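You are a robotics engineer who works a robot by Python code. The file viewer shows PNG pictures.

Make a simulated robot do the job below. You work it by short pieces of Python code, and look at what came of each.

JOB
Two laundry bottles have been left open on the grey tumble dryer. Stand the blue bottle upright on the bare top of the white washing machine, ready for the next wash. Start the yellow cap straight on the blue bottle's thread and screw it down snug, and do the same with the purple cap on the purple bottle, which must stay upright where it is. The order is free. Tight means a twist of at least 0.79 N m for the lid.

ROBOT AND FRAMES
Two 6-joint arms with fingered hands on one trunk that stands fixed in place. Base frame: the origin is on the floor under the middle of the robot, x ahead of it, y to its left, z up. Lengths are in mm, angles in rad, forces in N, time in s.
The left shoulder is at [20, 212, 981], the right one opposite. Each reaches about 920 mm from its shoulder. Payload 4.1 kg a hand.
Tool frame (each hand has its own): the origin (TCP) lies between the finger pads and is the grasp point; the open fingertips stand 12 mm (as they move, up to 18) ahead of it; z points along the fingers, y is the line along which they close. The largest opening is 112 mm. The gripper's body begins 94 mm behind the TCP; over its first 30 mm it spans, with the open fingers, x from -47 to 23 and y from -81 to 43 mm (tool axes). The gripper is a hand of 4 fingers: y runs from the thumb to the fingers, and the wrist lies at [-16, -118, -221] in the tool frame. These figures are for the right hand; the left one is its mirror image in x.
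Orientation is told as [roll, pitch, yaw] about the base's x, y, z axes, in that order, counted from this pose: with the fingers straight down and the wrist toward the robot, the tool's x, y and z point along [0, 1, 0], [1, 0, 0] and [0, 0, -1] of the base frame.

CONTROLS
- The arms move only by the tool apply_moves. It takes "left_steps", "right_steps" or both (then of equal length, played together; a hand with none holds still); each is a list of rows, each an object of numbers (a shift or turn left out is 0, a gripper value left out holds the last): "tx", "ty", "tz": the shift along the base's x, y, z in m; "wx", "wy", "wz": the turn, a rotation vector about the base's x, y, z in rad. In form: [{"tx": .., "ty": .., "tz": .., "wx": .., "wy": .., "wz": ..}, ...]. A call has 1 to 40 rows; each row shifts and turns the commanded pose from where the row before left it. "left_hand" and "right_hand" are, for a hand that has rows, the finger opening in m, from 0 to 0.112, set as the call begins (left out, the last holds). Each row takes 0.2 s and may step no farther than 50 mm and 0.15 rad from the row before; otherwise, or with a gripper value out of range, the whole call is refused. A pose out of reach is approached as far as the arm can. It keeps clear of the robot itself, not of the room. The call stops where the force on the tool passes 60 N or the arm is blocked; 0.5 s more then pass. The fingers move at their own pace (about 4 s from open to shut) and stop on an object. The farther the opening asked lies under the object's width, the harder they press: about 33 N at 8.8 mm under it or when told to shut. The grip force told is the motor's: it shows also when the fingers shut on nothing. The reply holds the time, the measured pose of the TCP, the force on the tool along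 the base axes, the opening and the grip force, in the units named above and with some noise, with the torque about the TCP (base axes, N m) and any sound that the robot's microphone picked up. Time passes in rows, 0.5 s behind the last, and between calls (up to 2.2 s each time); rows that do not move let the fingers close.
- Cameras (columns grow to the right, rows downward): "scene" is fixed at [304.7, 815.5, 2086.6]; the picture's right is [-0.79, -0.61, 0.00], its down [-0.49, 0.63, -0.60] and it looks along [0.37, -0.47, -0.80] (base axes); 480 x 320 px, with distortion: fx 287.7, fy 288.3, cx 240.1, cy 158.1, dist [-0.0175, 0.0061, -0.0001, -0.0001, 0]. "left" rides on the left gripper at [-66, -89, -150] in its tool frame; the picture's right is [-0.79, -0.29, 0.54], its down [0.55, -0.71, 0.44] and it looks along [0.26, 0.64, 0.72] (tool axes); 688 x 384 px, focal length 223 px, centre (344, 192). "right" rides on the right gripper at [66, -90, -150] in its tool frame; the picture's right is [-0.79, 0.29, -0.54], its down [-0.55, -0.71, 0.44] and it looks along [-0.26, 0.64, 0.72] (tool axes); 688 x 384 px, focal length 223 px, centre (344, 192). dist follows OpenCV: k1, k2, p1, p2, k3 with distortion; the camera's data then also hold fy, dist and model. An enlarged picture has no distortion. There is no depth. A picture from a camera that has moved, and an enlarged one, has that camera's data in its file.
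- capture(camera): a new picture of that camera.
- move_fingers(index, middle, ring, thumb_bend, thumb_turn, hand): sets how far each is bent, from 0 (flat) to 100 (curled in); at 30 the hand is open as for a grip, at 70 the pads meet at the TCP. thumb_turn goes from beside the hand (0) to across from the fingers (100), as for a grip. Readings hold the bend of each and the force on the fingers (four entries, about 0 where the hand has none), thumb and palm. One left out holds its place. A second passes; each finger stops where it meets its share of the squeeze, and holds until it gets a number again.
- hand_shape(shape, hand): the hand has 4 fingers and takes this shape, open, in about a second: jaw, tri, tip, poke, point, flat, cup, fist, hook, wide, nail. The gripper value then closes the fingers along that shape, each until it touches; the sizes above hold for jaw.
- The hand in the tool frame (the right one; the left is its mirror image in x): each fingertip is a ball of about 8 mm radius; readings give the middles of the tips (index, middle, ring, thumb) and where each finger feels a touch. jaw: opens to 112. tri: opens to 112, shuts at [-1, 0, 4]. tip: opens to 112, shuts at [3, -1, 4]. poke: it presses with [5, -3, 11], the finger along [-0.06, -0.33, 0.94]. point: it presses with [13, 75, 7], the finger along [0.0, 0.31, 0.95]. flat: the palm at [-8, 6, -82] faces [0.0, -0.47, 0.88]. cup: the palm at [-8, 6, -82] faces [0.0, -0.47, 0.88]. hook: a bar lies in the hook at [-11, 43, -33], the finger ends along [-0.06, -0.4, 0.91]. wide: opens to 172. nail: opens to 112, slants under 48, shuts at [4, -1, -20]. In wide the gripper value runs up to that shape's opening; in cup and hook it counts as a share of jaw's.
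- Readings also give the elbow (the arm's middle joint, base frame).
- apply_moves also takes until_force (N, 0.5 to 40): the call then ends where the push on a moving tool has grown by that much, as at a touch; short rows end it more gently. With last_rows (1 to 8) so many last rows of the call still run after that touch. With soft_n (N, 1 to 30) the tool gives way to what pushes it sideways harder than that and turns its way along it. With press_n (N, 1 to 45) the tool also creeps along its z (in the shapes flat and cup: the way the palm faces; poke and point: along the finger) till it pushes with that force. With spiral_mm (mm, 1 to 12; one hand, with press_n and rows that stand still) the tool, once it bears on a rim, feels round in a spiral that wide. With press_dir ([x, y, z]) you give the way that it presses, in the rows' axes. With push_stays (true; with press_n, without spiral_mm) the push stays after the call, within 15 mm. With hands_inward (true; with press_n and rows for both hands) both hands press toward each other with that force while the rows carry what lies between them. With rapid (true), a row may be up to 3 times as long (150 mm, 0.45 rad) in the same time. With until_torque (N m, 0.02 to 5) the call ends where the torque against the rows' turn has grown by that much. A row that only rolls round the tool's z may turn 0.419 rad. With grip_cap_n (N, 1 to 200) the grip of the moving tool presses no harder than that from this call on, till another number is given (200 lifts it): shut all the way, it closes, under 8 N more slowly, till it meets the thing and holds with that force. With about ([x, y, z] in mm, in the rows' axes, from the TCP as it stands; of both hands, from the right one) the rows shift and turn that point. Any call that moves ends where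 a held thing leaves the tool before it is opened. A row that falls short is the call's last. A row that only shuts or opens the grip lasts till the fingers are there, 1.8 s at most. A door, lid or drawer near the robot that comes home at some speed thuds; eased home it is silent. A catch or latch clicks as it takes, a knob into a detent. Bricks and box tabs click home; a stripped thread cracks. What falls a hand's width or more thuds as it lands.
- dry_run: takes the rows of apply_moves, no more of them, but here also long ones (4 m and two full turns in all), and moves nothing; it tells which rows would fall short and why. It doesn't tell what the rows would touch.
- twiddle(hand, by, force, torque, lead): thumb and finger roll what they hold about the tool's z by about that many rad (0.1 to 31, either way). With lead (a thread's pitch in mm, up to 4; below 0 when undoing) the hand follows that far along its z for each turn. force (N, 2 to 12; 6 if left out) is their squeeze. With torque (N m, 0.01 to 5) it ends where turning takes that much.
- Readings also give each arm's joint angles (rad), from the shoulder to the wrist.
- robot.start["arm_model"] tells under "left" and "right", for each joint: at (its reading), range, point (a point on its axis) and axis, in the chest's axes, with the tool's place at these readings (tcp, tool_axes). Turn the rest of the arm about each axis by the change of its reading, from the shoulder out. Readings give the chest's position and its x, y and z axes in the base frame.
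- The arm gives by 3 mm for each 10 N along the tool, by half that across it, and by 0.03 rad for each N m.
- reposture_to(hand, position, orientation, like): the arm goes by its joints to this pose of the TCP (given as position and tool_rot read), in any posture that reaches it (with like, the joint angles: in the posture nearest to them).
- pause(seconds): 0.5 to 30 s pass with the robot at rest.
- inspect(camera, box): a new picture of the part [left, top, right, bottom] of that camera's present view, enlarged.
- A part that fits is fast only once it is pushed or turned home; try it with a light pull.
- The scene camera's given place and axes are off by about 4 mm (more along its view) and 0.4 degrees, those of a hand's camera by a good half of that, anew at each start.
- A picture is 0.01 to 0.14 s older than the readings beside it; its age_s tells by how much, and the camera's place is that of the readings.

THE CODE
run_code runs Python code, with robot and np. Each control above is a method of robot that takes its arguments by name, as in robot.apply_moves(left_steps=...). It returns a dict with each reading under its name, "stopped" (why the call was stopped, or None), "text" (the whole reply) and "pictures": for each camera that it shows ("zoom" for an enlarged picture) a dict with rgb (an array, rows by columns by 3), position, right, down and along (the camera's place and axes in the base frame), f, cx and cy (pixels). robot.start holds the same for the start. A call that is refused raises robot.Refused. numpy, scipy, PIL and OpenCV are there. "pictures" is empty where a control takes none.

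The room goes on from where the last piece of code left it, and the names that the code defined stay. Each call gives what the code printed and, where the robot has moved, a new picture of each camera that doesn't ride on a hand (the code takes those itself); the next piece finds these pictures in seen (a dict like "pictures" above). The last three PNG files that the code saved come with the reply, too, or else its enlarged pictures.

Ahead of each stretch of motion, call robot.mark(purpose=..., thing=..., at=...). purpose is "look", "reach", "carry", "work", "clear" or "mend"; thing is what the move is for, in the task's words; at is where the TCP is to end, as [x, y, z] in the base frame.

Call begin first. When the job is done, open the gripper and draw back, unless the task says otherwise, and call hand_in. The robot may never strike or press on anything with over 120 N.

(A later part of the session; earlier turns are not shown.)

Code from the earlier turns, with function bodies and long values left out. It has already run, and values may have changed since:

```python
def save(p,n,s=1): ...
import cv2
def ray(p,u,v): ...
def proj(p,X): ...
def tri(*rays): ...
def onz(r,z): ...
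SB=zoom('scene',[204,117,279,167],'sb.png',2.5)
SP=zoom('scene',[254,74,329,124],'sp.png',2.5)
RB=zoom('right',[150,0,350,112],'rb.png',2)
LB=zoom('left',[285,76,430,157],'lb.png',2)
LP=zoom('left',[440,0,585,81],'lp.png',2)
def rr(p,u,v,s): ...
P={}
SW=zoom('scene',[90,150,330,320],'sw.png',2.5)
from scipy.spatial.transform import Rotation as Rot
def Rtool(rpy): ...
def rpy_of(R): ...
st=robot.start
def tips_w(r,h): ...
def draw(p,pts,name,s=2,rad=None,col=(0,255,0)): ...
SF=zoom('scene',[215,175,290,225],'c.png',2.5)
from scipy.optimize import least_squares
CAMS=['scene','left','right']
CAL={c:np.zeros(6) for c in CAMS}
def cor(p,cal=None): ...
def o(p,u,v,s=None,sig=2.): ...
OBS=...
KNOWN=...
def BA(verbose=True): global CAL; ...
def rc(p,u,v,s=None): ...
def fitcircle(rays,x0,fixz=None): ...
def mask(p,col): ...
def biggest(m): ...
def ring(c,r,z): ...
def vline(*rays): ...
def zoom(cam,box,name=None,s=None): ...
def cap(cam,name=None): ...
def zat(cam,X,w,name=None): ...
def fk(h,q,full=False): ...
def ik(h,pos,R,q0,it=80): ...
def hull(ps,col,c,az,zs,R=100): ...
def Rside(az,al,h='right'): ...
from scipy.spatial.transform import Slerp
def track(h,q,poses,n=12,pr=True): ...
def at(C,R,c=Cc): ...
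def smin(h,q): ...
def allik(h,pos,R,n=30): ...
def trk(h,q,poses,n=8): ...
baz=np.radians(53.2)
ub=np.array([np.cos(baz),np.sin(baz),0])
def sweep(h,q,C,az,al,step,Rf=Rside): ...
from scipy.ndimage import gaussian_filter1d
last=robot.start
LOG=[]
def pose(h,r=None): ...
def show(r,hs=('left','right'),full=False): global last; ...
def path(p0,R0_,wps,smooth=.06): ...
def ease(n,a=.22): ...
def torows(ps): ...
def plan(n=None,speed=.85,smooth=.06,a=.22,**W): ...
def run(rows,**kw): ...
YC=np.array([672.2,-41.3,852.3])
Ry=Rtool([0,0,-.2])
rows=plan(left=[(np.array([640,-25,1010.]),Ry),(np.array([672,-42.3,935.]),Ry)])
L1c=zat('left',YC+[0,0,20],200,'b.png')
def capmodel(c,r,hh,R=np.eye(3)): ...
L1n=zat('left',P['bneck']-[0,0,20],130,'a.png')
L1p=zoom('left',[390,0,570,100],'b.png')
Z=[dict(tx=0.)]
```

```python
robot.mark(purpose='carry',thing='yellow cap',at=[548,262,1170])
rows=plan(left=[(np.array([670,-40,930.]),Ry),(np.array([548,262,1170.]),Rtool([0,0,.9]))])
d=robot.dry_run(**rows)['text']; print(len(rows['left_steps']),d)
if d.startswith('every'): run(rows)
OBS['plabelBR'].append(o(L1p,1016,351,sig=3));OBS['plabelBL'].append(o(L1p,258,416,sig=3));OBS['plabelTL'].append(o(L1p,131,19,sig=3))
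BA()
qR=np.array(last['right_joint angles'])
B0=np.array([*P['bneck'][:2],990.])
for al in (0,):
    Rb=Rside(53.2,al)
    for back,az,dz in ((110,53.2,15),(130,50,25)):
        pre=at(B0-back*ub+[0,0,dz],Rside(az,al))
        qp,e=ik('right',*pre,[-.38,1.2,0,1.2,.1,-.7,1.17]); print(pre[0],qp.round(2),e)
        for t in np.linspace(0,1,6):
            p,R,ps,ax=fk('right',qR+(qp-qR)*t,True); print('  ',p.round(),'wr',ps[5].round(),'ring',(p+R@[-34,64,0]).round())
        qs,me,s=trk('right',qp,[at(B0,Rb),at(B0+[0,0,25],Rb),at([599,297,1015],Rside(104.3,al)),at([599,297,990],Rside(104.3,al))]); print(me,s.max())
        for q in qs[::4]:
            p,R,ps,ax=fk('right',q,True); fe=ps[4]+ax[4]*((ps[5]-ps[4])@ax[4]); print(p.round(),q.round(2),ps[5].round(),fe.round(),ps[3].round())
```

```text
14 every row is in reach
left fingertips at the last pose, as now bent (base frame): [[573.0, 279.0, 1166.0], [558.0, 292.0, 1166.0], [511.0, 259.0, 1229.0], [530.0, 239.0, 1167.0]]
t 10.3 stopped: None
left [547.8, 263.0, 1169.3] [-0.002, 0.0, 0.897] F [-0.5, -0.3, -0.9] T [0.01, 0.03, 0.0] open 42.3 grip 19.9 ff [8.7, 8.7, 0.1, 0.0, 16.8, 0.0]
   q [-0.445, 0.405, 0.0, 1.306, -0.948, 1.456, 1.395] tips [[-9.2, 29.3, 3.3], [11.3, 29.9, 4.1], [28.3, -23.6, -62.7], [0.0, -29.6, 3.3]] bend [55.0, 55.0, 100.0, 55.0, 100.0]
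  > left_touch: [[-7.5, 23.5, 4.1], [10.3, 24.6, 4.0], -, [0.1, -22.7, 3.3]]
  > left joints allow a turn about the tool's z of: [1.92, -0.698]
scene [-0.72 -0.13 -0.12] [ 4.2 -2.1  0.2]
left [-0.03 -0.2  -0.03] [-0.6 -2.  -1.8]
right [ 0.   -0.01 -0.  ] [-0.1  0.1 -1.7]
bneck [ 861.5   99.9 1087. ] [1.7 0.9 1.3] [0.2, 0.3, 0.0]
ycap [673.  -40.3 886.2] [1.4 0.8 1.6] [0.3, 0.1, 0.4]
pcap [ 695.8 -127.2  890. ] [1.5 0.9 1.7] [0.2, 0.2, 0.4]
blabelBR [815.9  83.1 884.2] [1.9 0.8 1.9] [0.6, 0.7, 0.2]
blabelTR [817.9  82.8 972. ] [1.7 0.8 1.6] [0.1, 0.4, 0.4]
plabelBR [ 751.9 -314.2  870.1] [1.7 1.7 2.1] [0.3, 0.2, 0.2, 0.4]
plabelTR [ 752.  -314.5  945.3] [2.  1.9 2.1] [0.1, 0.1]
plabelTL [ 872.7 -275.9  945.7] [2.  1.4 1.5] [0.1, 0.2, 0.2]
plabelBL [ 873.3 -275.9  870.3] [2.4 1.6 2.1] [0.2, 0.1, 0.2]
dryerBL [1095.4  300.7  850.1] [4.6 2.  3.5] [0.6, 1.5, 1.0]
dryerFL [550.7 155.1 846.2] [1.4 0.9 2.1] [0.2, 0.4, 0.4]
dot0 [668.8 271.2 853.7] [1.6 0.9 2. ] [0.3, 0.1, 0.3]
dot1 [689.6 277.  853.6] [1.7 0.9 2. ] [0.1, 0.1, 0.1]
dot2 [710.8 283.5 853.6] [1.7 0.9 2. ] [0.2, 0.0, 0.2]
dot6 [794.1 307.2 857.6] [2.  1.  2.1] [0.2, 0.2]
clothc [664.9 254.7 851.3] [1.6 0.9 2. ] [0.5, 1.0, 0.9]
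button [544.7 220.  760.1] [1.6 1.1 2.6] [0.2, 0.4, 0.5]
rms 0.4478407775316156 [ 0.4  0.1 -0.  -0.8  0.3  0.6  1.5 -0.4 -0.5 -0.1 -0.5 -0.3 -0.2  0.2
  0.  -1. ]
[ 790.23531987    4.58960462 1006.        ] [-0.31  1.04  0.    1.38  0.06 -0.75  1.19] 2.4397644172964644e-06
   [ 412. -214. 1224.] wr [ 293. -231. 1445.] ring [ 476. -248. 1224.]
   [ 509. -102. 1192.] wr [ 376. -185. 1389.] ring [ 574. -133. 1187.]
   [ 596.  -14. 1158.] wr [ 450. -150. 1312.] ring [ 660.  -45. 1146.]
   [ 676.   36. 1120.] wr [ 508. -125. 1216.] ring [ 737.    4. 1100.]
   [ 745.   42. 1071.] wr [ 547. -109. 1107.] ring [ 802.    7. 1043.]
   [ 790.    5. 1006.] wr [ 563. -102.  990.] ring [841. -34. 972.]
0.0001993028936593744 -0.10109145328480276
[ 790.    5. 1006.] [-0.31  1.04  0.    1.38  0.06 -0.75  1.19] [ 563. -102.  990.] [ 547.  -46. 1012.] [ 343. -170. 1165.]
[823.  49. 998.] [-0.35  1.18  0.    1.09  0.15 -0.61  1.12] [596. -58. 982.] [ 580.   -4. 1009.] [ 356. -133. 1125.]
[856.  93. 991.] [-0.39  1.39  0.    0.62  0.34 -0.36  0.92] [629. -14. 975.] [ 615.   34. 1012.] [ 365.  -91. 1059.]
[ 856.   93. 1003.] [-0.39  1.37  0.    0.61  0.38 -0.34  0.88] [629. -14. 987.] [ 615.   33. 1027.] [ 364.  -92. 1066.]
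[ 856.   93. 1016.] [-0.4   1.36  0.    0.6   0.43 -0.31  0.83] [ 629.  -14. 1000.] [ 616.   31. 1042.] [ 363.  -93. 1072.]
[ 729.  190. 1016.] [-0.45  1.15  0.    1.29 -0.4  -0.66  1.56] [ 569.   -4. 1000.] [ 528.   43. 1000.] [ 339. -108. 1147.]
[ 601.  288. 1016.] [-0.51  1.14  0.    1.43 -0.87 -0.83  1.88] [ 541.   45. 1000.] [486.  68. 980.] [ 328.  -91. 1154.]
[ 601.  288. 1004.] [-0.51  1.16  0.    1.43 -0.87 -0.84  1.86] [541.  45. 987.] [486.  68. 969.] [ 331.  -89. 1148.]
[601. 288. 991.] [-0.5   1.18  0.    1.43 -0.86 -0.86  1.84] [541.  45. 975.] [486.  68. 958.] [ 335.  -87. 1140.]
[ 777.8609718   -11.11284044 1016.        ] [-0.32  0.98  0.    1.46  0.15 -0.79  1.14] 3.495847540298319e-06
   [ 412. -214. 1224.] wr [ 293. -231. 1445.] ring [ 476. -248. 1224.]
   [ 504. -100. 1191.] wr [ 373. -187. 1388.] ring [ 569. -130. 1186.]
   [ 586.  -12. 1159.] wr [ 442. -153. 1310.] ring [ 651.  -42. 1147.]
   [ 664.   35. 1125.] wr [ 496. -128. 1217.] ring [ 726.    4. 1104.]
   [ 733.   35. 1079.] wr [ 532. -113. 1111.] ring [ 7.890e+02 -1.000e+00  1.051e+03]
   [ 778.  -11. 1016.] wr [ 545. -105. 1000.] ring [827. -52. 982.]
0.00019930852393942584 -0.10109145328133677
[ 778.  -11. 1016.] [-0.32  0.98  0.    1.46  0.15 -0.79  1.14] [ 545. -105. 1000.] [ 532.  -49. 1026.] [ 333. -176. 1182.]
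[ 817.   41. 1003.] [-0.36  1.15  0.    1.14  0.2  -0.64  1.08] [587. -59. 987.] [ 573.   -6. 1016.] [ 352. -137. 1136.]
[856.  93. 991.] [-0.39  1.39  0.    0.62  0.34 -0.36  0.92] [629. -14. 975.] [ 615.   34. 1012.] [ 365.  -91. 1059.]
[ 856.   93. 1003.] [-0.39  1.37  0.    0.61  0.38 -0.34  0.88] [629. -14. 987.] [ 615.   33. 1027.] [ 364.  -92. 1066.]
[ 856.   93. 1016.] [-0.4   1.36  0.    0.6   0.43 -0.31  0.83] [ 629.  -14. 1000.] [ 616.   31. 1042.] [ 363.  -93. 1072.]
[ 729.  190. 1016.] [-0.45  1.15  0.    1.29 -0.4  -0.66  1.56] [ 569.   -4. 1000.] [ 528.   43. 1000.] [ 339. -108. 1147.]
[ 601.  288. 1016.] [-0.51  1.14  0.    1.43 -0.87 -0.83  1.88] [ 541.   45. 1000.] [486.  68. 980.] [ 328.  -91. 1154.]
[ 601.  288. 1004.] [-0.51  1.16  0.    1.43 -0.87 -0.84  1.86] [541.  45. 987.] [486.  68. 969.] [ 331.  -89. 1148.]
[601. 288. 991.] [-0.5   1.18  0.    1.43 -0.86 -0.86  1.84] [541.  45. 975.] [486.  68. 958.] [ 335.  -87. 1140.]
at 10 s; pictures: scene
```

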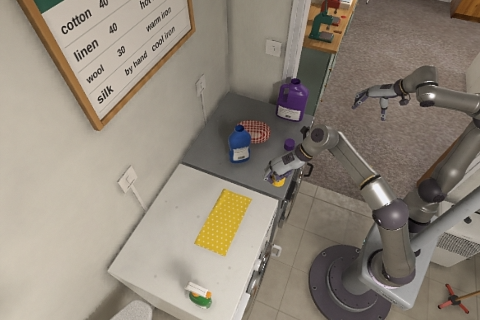

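```python
robot.mark(purpose='reach',thing='blue bottle',at=[859,97,990])
r=robot.reposture_to(hand='right',position=[float(x) for x in pre[0]],orientation=[float(x) for x in rpy_of(pre[1])],like=[float(x) for x in qp])
show(r)
R3=cap('right','a.png'); S3=zat('scene',[780,0,980],150,'b.png')
print(pose('right')[1].round(3))
```

```text
t 13.3 stopped: None
left [547.9, 262.7, 1169.2] [-0.002, -0.002, 0.895] F [-0.7, 0.6, -0.1] T [0.01, 0.02, -0.03] open 42.1 grip 20.3 ff [8.7, 8.8, 0.0, 0.1, 16.8, 0.0]
   q [-0.447, 0.407, 0.0, 1.306, -0.949, 1.456, 1.395] tips [[-9.2, 29.3, 3.3], [11.3, 29.9, 4.1], [28.3, -23.6, -62.7], [0.0, -29.6, 3.3]] bend [55.0, 55.0, 100.0, 55.0, 100.0]
right [777.7, -12.4, 1015.7] [1.57, 0.002, -0.696] F [0.0, -0.5, -0.3] T [-0.02, 0.01, -0.02] open 111.8 grip 0.1 ff [0.0, 0.0, 0.0, 0.0, 0.0, 0.0]
   q [-0.316, 0.979, 0.0, 1.456, 0.141, -0.791, 1.14] tips [[11.9, 62.9, 4.0], [-11.1, 64.3, 4.2], [-34.1, 64.2, 0.1], [-0.7, -64.7, 1.9]] bend [30.0, 30.0, 30.0, 30.0, 97.0]
  > left_touch: [[-6.6, 23.8, 3.1], [9.8, 25.9, 4.3], -, [1.2, -23.3, 3.3]]
[[ 0.002  0.767  0.641]
 [-0.001 -0.641  0.767]
 [ 1.    -0.002 -0.001]]
at 13 s; pictures: scene, a.png, b.png
```

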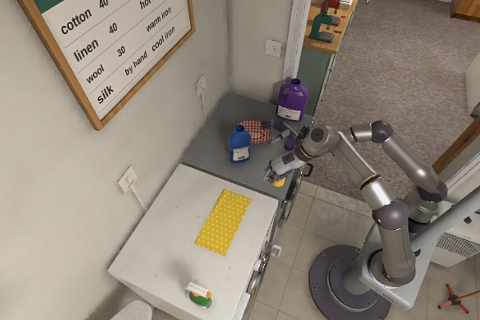

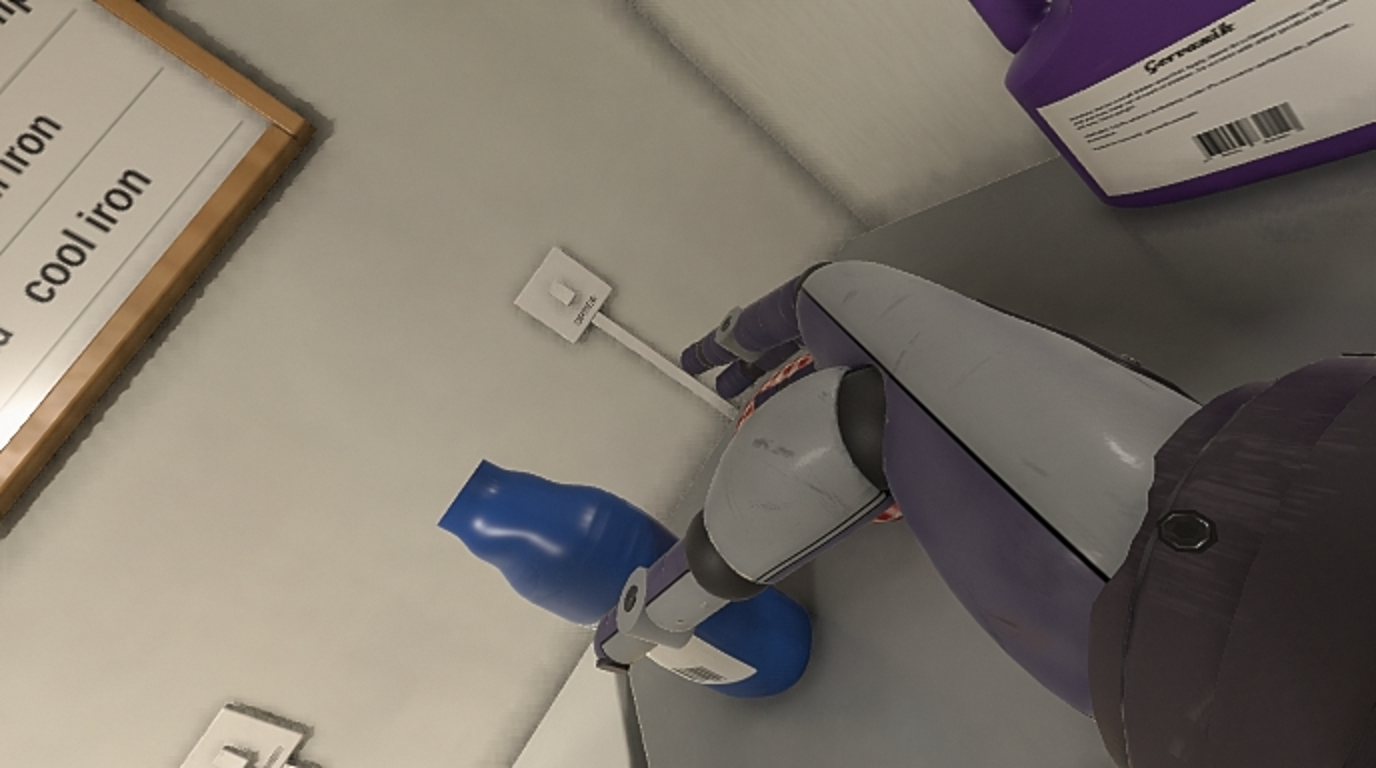

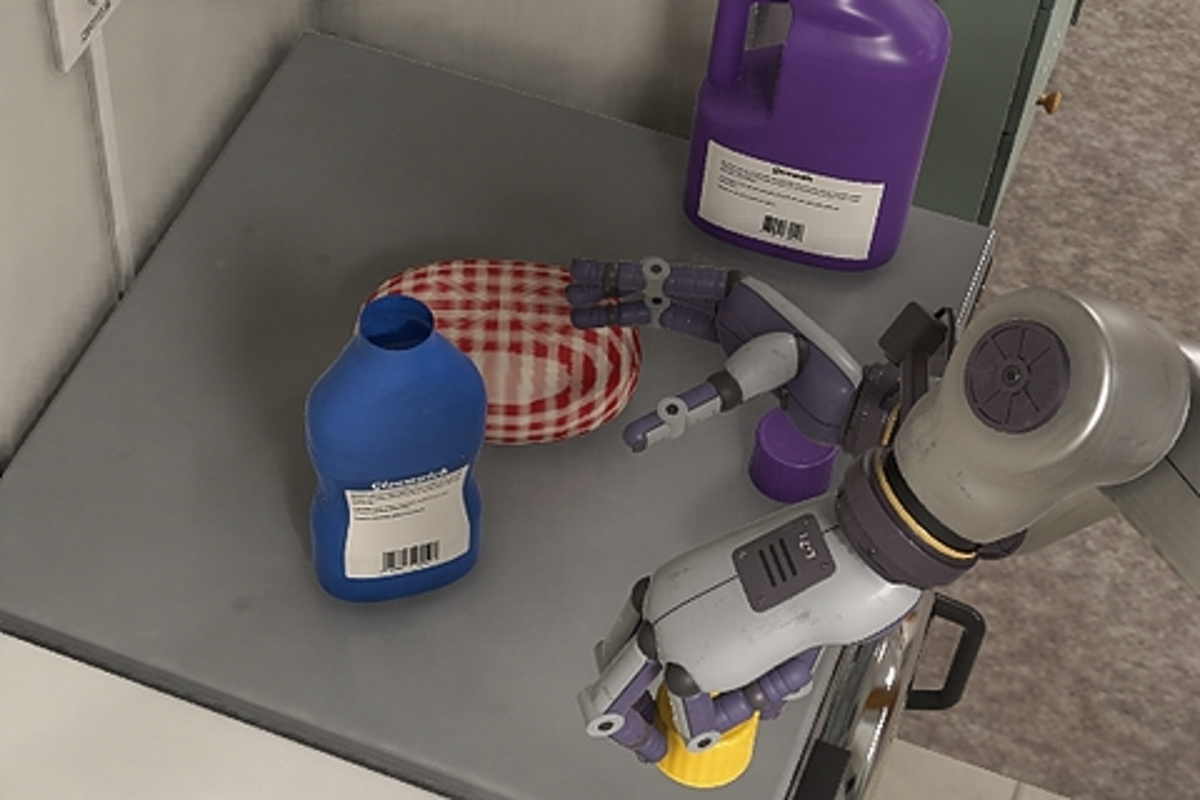

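```python
R3b=zoom('right',[200,222,430,352]); R3p=zoom('right',[490,0,688,111],'b.png')
draw(cor(R3b),ring(P['bneck'],21.8,P['bneck'][2]),'a.png')
L3=cap('left','c.png')
hull([SB,RB,LB,R3b],'b',P['bneck'],baz,range(985,1090,10))
print(tri(rc(SB,778,150),rc(RB,1012,690),rc(LB,1062,100)))
```

```text
985 long [-56.  55.] thick [-49.  18.]
995 long [-56.  55.] thick [-49.  19.]
1005 long [-56.  55.] thick [-45.  22.]
1015 long [-54.  55.] thick [-41.  22.]
1025 long [-51.  55.] thick [-39.  23.]
1035 long [-48.  51.] thick [-38.  20.]
1045 long [-42.  47.] thick [-35.  18.]
1055 long [-37.  41.] thick [-32.  21.]
1065 long [-33.  35.] thick [-30.  20.]
1075 long [-24.  28.] thick [-27.  19.]
1085 long [-23.  22.] thick [-23.  17.]
(array([896.7778929 , -58.29256239, 941.64739914]), [0.9, 0.4, 0.5])
at 13 s; pictures: b.png, a.png, c.png
```

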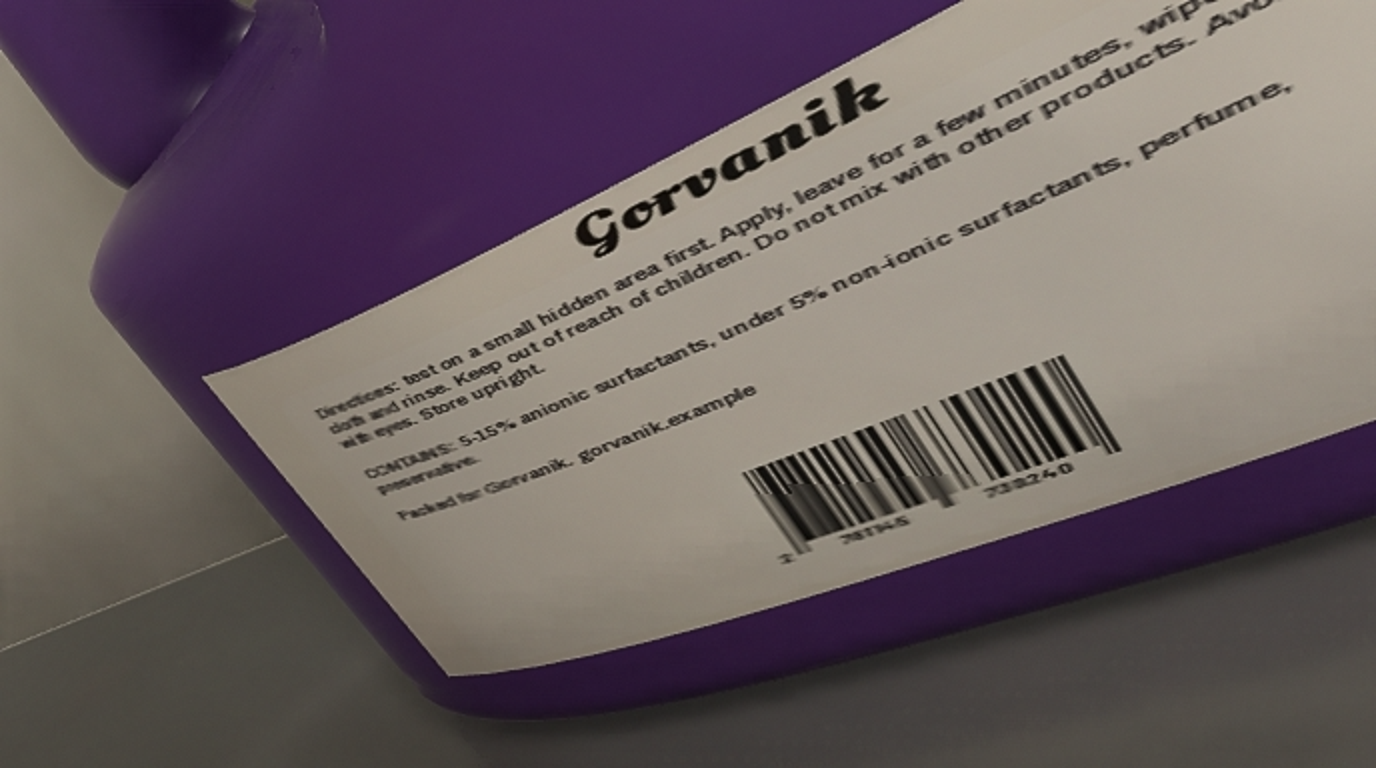

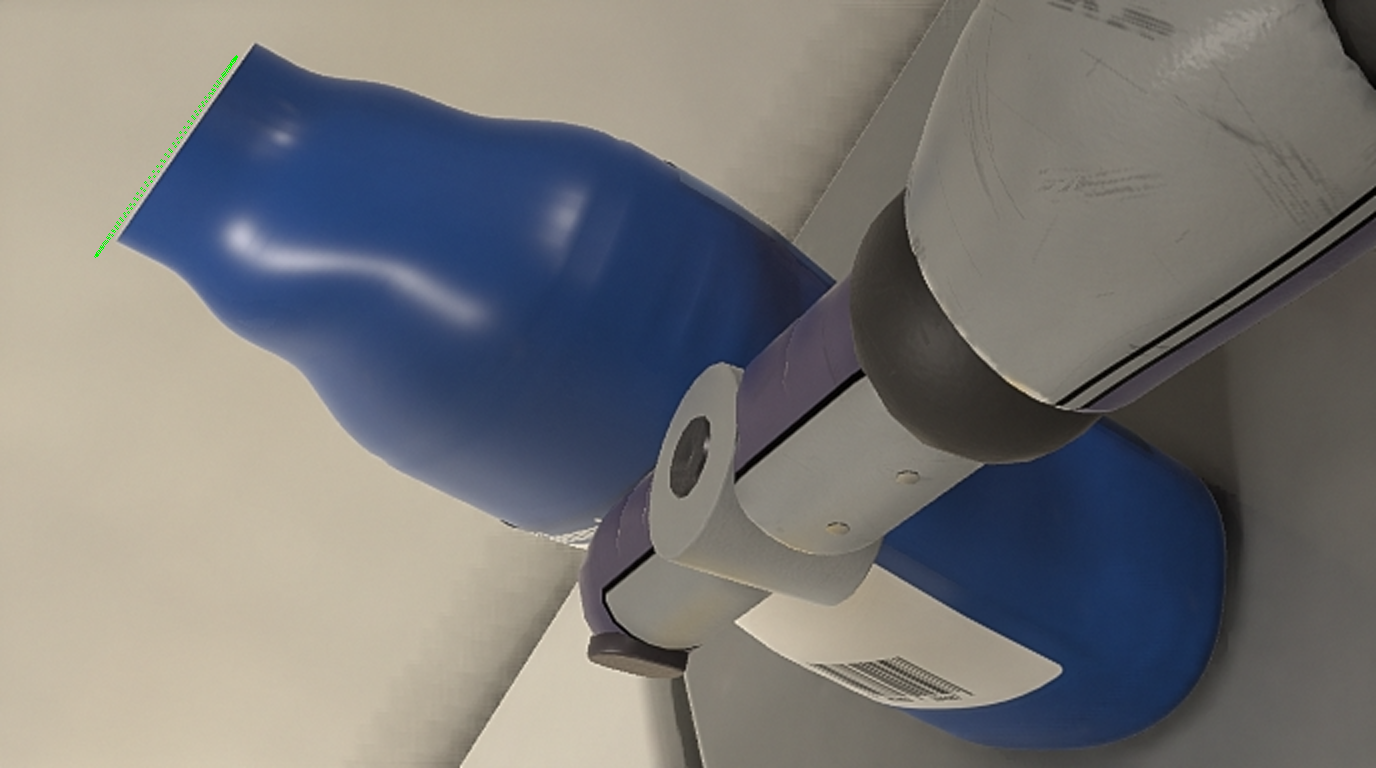

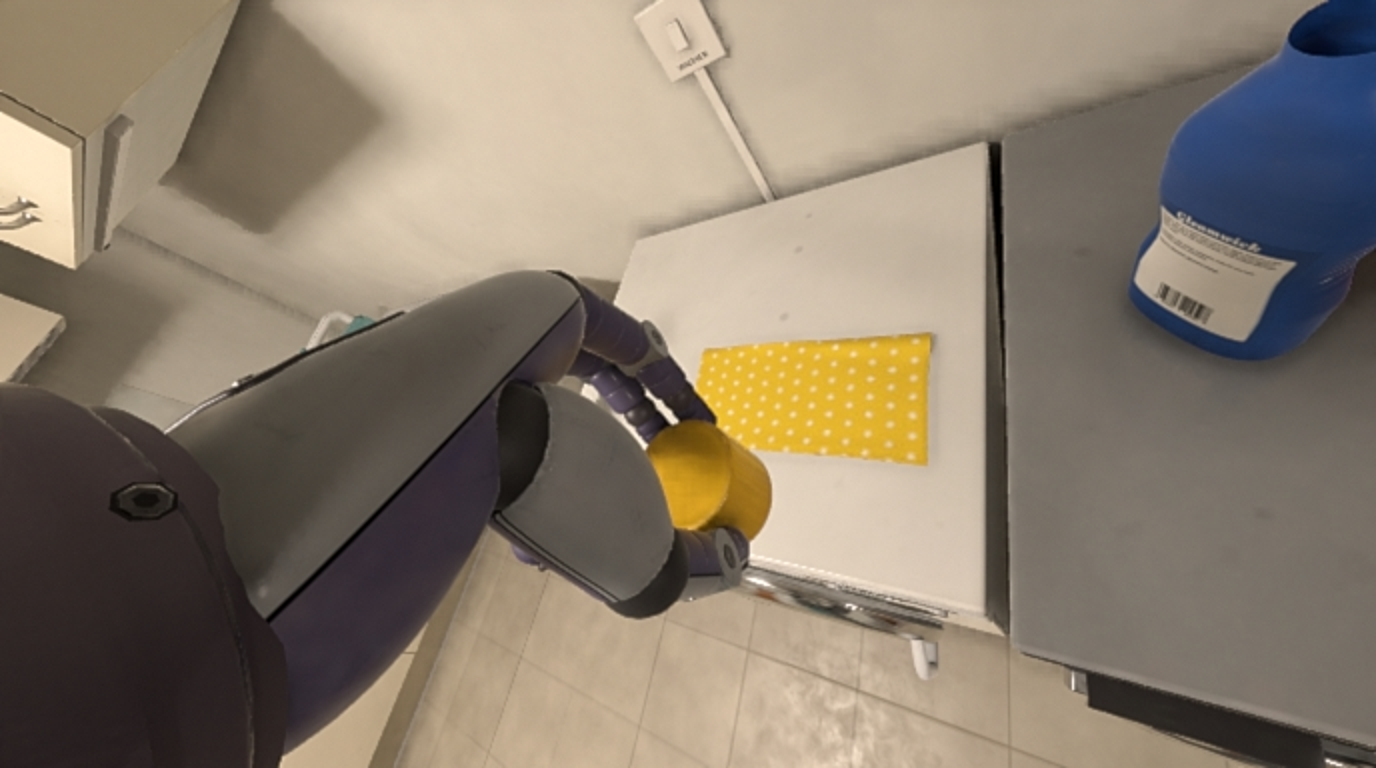

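```python
def bis(p,a,b,sig=3):
    d=ray(p,a[0]/2,a[1]/2)[1]+ray(p,b[0]/2,b[1]/2)[1]; u,v=proj(p,p['position']+100*d)[0]; return (p,u,v,sig/2)
OBS['bneck']+= [bis(R3b,(255,43),(118,240),2),bis(L1n,(563,84),(251,476),4)]
OBS['plabelTL'].append(o(R3p,202,377,sig=3));OBS['plabelBL'].append(o(R3p,449,675,sig=3))
OBS['blabelBR'].append(o(R3b,1064,670))
OBS['pbarTR']=[o(R3p,1064,354,sig=4),o(L1p,630,278,sig=3),o(LP,537,530),o(SP,586,670)]
OBS['pbarTL']=[o(R3p,742,472,sig=4),o(L1p,450,300,sig=3),o(LP,435,521),o(SP,505,651)]
L3b=zoom('left',[520,90,688,184],'a.png'); L3c=zoom('left',[380,150,560,250],'b.png'); L3s=zoom('left',[290,0,405,64],'c.png')
BA()
```

```text
scene [-0.8  -0.24  0.06] [ 7.6 -5.2  3.1]
left [ 0.09 -0.22  0.17] [ 1.3 -2.1  0.5]
right [-0.23  0.16  0.18] [-1.4  0.  -2.3]
bneck [ 861.8   97.3 1086.1] [1.  0.5 0.7] [0.1, 0.5, 0.4, 0.8, 0.5]
ycap [673.3 -41.5 884.6] [1.1 0.7 1.1] [0.2, 0.2, 0.4]
pcap [ 696.2 -128.7  887.8] [1.1 0.7 1.2] [0.2, 0.3, 0.3]
blabelBR [816.5  81.3 883.4] [1.2 0.6 1. ] [0.6, 0.7, 0.2, 0.5]
blabelTR [818.4  80.8 970.7] [1.2 0.6 1.1] [0.1, 0.5, 0.5]
plabelBR [ 753.2 -316.9  865.9] [1.3 1.2 1.4] [0.6, 0.5, 0.3, 0.6]
plabelTR [ 752.3 -316.5  942.2] [1.7 1.5 1.8] [0.1, 0.1]
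plabelTL [ 873.2 -278.1  942.8] [1.6 1.  1. ] [0.1, 0.2, 0.1, 0.3]
plabelBL [ 873.7 -278.1  867.3] [1.9 1.3 1.6] [0.2, 0.1, 0.3, 0.4]
dryerBL [1098.   297.6  848.1] [3.9 1.9 2.9] [0.4, 1.6, 1.2]
dryerFL [551.5 154.2 845.7] [1.1 0.9 1.6] [0.3, 0.6, 0.3]
dot0 [669.9 269.6 852.9] [1.2 0.8 1.4] [0.4, 0.1, 0.5]
dot1 [690.8 275.2 852.7] [1.2 0.8 1.3] [0.2, 0.1, 0.3]
dot2 [712.  281.7 852.7] [1.2 0.8 1.4] [0.3, 0.1, 0.4]
dot6 [795.5 305.1 856.4] [1.4 0.9 1.4] [0.2, 0.2]
clothc [666.  253.1 850.5] [1.2 0.8 1.4] [0.5, 0.8, 0.7]
button [545.8 219.  759.6] [1.3 1.1 2.1] [0.2, 0.5, 0.6]
pbarTR [ 796.3 -294.3  891.9] [1.6 1.4 1.5] [0.1, 0.4, 0.1, 0.4]
pbarTL [ 824.5 -285.5  891.9] [1.7 1.3 1.5] [0.2, 0.1, 0.1, 0.3]
rms 0.6462402568428867 [ 0.1  0.8  0.2 -0.2  0.2 -0.1  1.9 -1.2  0.1 -1.   0.1 -1.2 -2.2  0.7
 -2.1 -0.3]
at 13 s; pictures: a.png, b.png, c.png
```

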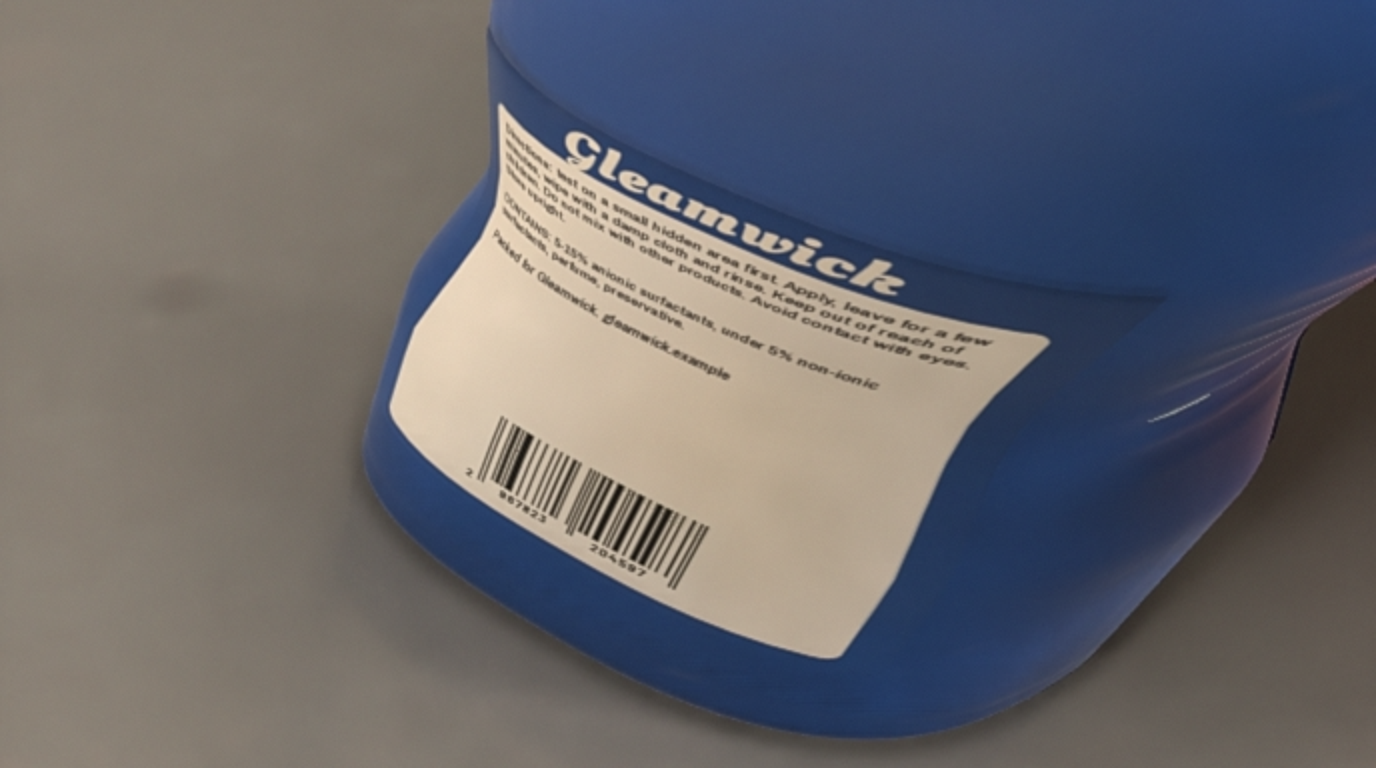

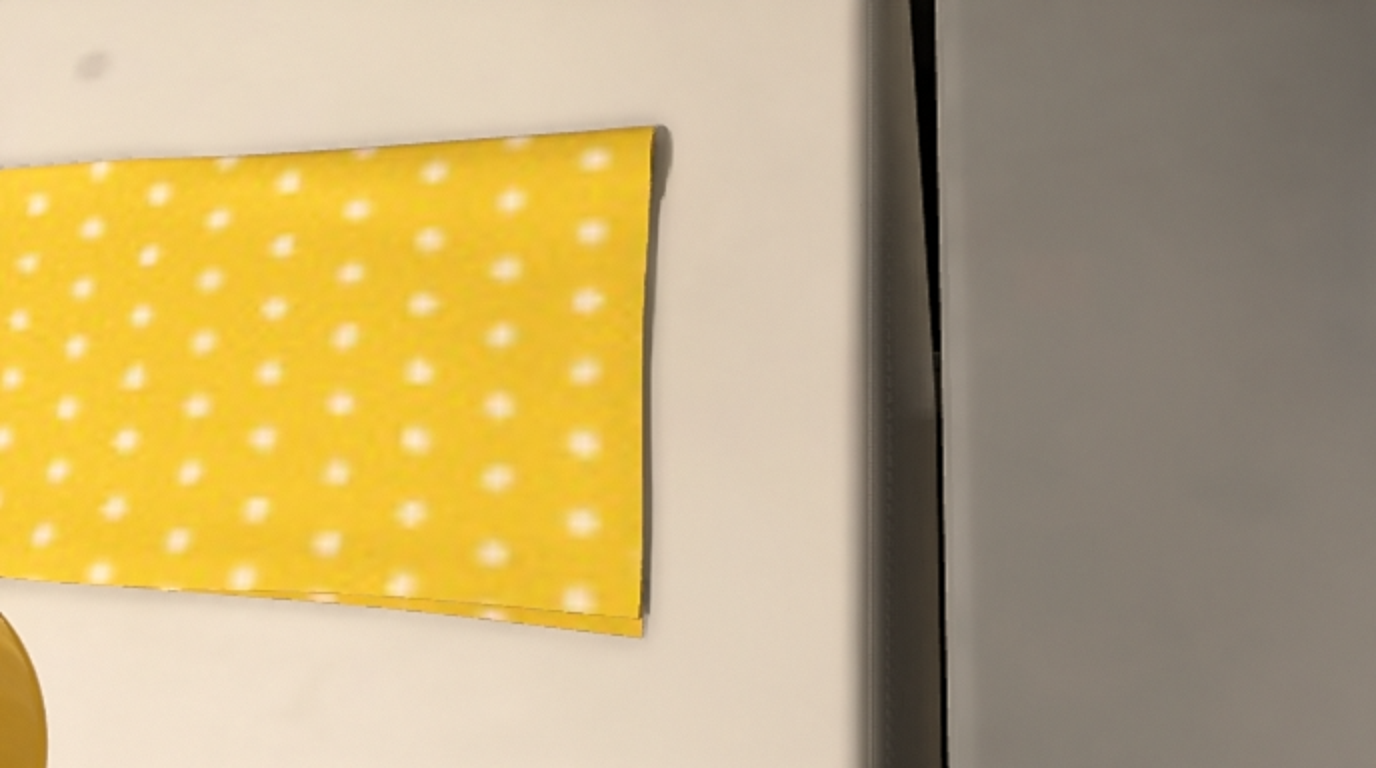

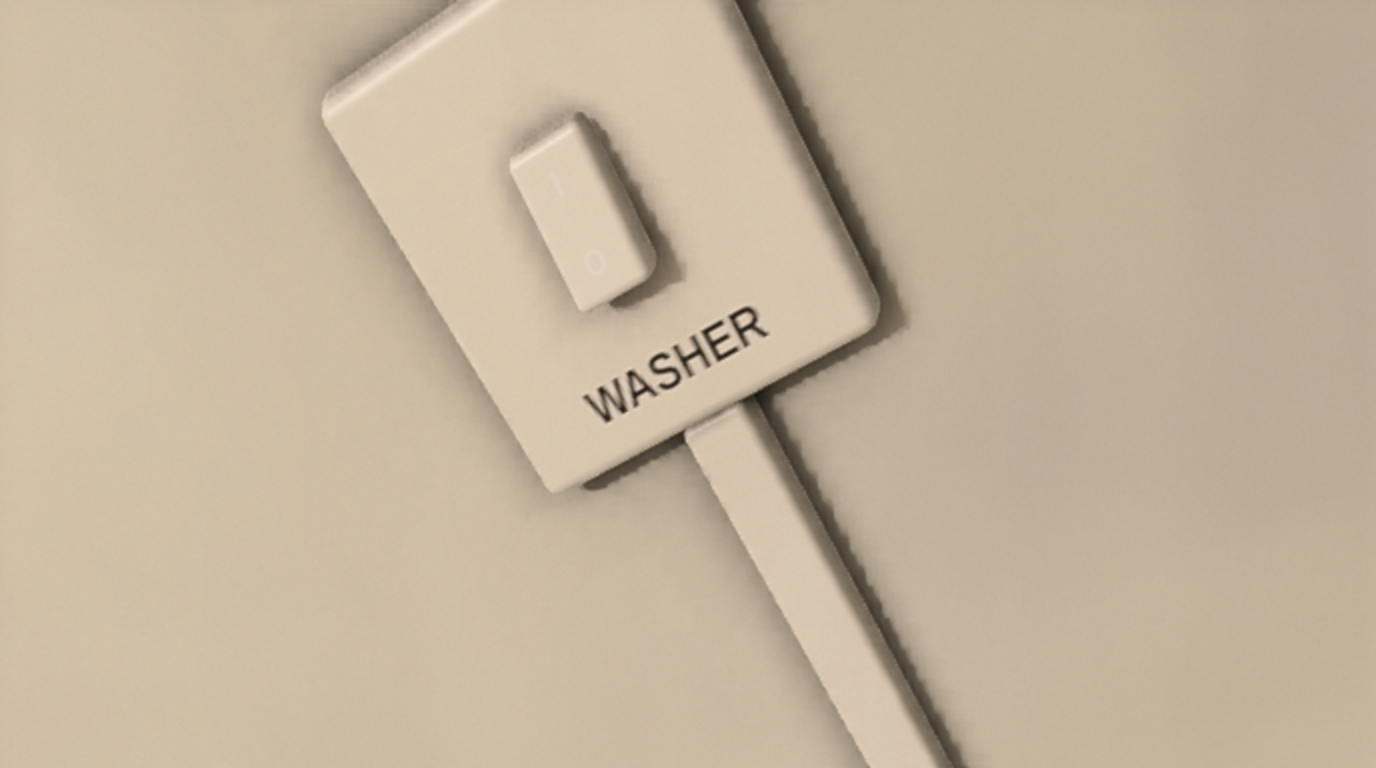

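```python
PZ={}
def key(p): return (p['cam'],)+tuple(np.round(p['position'],1))
def cor(p,cal=None,pz=None):
    c=(cal or CAL)[p['cam']]+(PZ if pz is None else pz).get(key(p),0)
    M=np.stack([p['right'],p['down'],p['along']],1)
    M2=M@cv2.Rodrigues(c[:3].copy())[0]
    q=dict(p); q['right'],q['down'],q['along']=M2.T; q['position']=p['position']+M@c[3:]
    return q
def BA(verbose=None):
    global CAL,PZ
    names=list(OBS); ks=sorted({key(ob[0]) for n in names for ob in OBS[n] if ob[0]['cam']!='scene'}); n0=18+6*len(ks)
    x0=np.concatenate([CAL[c] for c in CAMS]+[PZ.get(k,np.zeros(6)) for k in ks]+[tri(*[ray(cor(p),u,v) for p,u,v,s in OBS[n]])[0] for n in names])
    sg={'scene':[.007]*3+[4,4,6],'left':[.004]*3+[2.3]*3,'right':[.004]*3+[2.3]*3}
    def un(x): return {c:x[6*i:6*i+6] for i,c in enumerate(CAMS)},{k:x[18+6*i:24+6*i] for i,k in enumerate(ks)}
    def f(x):
        cal,pz=un(x)
        r=[cal[c]/sg[c] for c in CAMS]+[pz[k]/([.0013]*3+[.45]*3) for k in ks]; ch={}
        def cc(p):
            if id(p) not in ch: ch[id(p)]=cor(p,cal,pz)
            return ch[id(p)]
        for i,n in enumerate(names):
            for p,u,v,s in OBS[n]: r.append((proj(cc(p),x[n0+3*i:n0+3+3*i])[0]-[u,v])/s)
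        for X,(p,u,v,s) in KNOWN: r.append((proj(cc(p),X)[0]-[u,v])/s)
        return np.concatenate(r)
    s=least_squares(f,x0,x_scale='jac',loss='soft_l1',f_scale=2)
    CAL,PZ=un(s.x)
    sd=np.sqrt(np.diag(np.linalg.inv(s.jac.T@s.jac)))
    for i,n in enumerate(names): P[n]=s.x[n0+3*i:n0+3+3*i]
    for c in CAMS: print(c,np.degrees(CAL[c][:3]).round(2),CAL[c][3:].round(1))
    for i,n in enumerate(names):
        if verbose is None or n in verbose: print(n,P[n].round(1),sd[n0+3*i:n0+3+3*i].round(1),tri(*[ray(cor(p),u,v) for p,u,v,s_ in OBS[n]])[1])
    print('rms',np.sqrt(np.mean(s.fun**2)),s.fun[-2*len(KNOWN):].round(1))
OBS['dot0'].append(o(L3c,577,599));OBS['dot1'].append(o(L3c,581,522));OBS['dot2'].append(o(L3c,582,443));OBS['dot6'].append(o(L3c,595,159));OBS['clothc'].append(o(L3c,643,637))
OBS['blabelTR'].append(o(L3b,1049,339,sig=4))
OBS['blabelTL']=[o(L3b,499,103),o(SB,468,517)]
OBS['bbarTL']=[o(L3b,501,416),o(SB,543,640),o(LB,678,617)]
OBS['bbarTR']=[o(L3b,709,527),o(SB,654,616),o(LB,778,599)]
OBS['wsw']=[o(L3s,552,492,sig=3),o(SW,201,203)]
BA()
br=[rc(SB,*q) for q in [(495,182),(645,178),(570,124),(570,236)]]+[rc(RB,*q) for q in [(650,49),(671,32),(793,122),(770,139)]]+[rc(LB,*q) for q in [(376,170),(398,192),(504,90),(483,68)]]
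print(fitcircle(br,[859,98,1088,22])[0])
d=P['blabelTL']-P['blabelTR']; print('az',np.degrees(np.arctan2(d[1],d[0])))
vb=np.array([-ub[1],ub[0],0])
for n in ('blabelTL','blabelTR','bbarTL','bbarTR'): print(n,((P[n]-P['bneck'])@ub).round(1),((P[n]-P['bneck'])@vb).round(1))
nw=np.array([.969,.247,0]);tw=np.array([-.247,.969,0])
for n,q in dict(washFR=(SF,1008,400),washF2=(SF,860,800),cl1=(SF,594,382),cl2=(SW,673,497),a=(L3,985,612),b=(L3,760,556)).items():
    X=onz(rc(*q),850); print(n,X.round(),(X@nw).round(),(X@tw).round())
```

```text
scene [-0.73 -0.09 -0.05] [ 3.5 -2.8  0.8]
left [0.04 0.08 0.1 ] [-1.1 -1.8 -0.7]
right [-0.24  0.11  0.01] [-1.2 -0.2 -3.2]
bneck [ 862.1   98.3 1085.9] [1.  0.7 0.9] [0.2, 0.4, 0.2, 0.4, 0.1]
ycap [673.  -41.5 884.8] [1.  0.6 1.2] [0.2, 0.1, 0.3]
pcap [ 695.9 -128.7  888.4] [1.1 0.7 1.3] [0.2, 0.2, 0.3]
blabelBR [816.2  81.7 882.9] [1.1 0.7 1.2] [0.5, 0.8, 0.2, 0.2]
blabelTR [818.4  81.5 970.6] [1.2 0.7 1.2] [0.0, 0.4, 0.4, 0.2]
plabelBR [ 752.  -316.8  868. ] [1.3 1.2 1.6] [0.4, 0.2, 0.2, 0.2]
plabelTR [ 752.1 -316.8  943.5] [1.6 1.6 1.8] [0.0, 0.0]
plabelTL [ 873.2 -278.4  943.7] [1.6 1.2 1.3] [0.1, 0.2, 0.2, 0.2]
plabelBL [ 873.8 -278.7  867.8] [1.8 1.4 1.7] [0.1, 0.2, 0.1, 0.2]
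dryerBL [1097.5  298.4  847.3] [3.9 2.  3. ] [0.5, 1.5, 1.1]
dryerFL [550.9 154.4 845.3] [1.  0.8 1.7] [0.3, 0.5, 0.3]
dot0 [669.5 270.2 852.3] [1.  0.7 1.4] [0.4, 0.1, 0.4, 0.0]
dot1 [690.2 275.8 852.1] [1.  0.8 1.4] [0.1, 0.1, 0.3, 0.2]
dot2 [711.6 282.4 852. ] [1.1 0.8 1.4] [0.2, 0.1, 0.3, 0.1]
dot6 [795.3 305.4 855.6] [1.2 0.9 1.5] [0.2, 0.5, 0.6]
clothc [665.5 253.5 849.8] [1.  0.7 1.4] [0.5, 0.9, 1.0, 0.3]
button [545.1 219.2 758.8] [1.2 1.  2.1] [0.2, 0.3, 0.4]
pbarTR [ 796.2 -294.9  892.8] [1.6 1.4 1.6] [0.1, 0.2, 0.0, 0.2]
pbarTL [ 824.5 -286.1  892.7] [1.7 1.4 1.6] [0.2, 0.1, 0.1, 0.4]
blabelTL [866.1 144.8 970.5] [1.4 0.7 1.5] [0.2, 0.2]
bbarTL [847.3 131.7 907.8] [1.4 0.7 1.6] [0.3, 0.1, 0.2]
bbarTR [826.1 101.9 906.3] [1.4 0.7 1.7] [0.7, 0.3, 0.5]
wsw [1016.2  649.7 1077. ] [2.2 1.9 1.8] [0.2, 0.2]
rms 0.4508791549080151 [ 0.4  0.2  0.1 -0.8  0.   0.5  1.3 -0.6 -0.3 -0.5 -0.4 -0.7 -0.2  0.2
 -0.1 -0.9]
[ 862.1   98.5 1086.2   21.9]
az 53.03386924506355
blabelTL 39.6 24.7
blabelTR -39.6 24.9
bbarTL 17.9 31.8
bbarTR -18.7 31.0
washFR [563. 182. 850.] 590.0 37.0
washF2 [526. 315. 850.] 587.0 175.0
cl1 [665. 254. 850.] 707.0 82.0
cl2 [591. 545. 850.] 708.0 382.0
a [562. 179. 850.] 589.0 35.0
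b [514. 377. 850.] 592.0 238.0
at 13 s; pictures: none, as the robot has not moved
```

```python
Cc=np.array([-1,0,3.]); B0=np.array([862.1,98.4,992]); Rb=Rside(53.1,0)
rows=plan(n=6,right=[at(B0-60*ub+[0,0,12],Rb,Cc),at(B0,Rb,Cc)])
d=robot.dry_run(**rows)['text']; print(d)
if d.startswith('every'):
    run(rows,right_hand=.095)
    R4=cap('right','a.png')
    if np.linalg.norm(last['right_contact_force'])<2.5:
        run(dict(right_steps=Z*2),right_hand=.05)
        R5=cap('right','b.png'); S5=zat('scene',[850,80,980],90,'c.png')
```

```text
every row is in reach
right fingertips at the last pose, as now bent (base frame): [[913.0, 62.0, 1005.0], [914.0, 62.0, 982.0], [912.0, 59.0, 959.0], [811.0, 137.0, 993.0]]
t 15.0 stopped: None
right [860.7, 96.8, 993.1] [1.57, 0.001, -0.643] F [-0.1, 0.2, -1.1] T [-0.02, -0.02, -0.02] open 96.2 grip 0.1 ff [0.0, 0.0, 0.1, 0.1, 0.1, 0.1]
   q [-0.387, 1.421, 0.0, 0.52, 0.429, -0.298, 0.833] tips [[11.1, 53.9, 5.1], [-10.6, 54.9, 3.8], [-33.2, 56.3, 0.3], [0.1, -56.5, 2.8]] bend [36.0, 36.0, 36.0, 36.0, 98.0]
  > left_touch: [[-7.3, 23.8, 4.6], [10.6, 25.2, 4.0], -, [0.2, -22.9, 3.0]]
  > right joints allow a turn about the tool's z of: [0.0, -0.524]
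t 16.7 stopped: None
right [860.8, 97.3, 993.2] [1.57, -0.001, -0.643] F [0.8, 1.1, -1.0] T [-0.02, -0.06, 0.04] open 53.6 grip 20.7 ff [14.5, 10.2, 3.7, 0.0, 28.8, 0.0]
   q [-0.389, 1.424, 0.0, 0.515, 0.429, -0.297, 0.833] tips [[8.6, 37.0, 4.6], [-10.2, 37.7, 3.7], [-32.4, 35.5, 0.9], [0.2, -38.7, 3.0]] bend [49.0, 49.0, 51.0, 54.0, 100.0]
  > left_mean force: [-0.02, 0.01, -0.07]
  > left_touch: [[-7.6, 23.9, 3.8], [10.5, 24.9, 3.9], -, [0.6, -23.1, 3.4]]
  > right_mean force: [0.14, 0.5, 0.01]
  > right_touch: [[9.1, 31.9, 3.6], [-9.3, 31.8, 4.0], [-31.0, 29.9, 1.4], [-0.5, -33.0, 3.5]]
  > right joints allow a turn about the tool's z of: [0.0, -0.524]
at 17 s; pictures: scene, a.png, b.png, c.png
```

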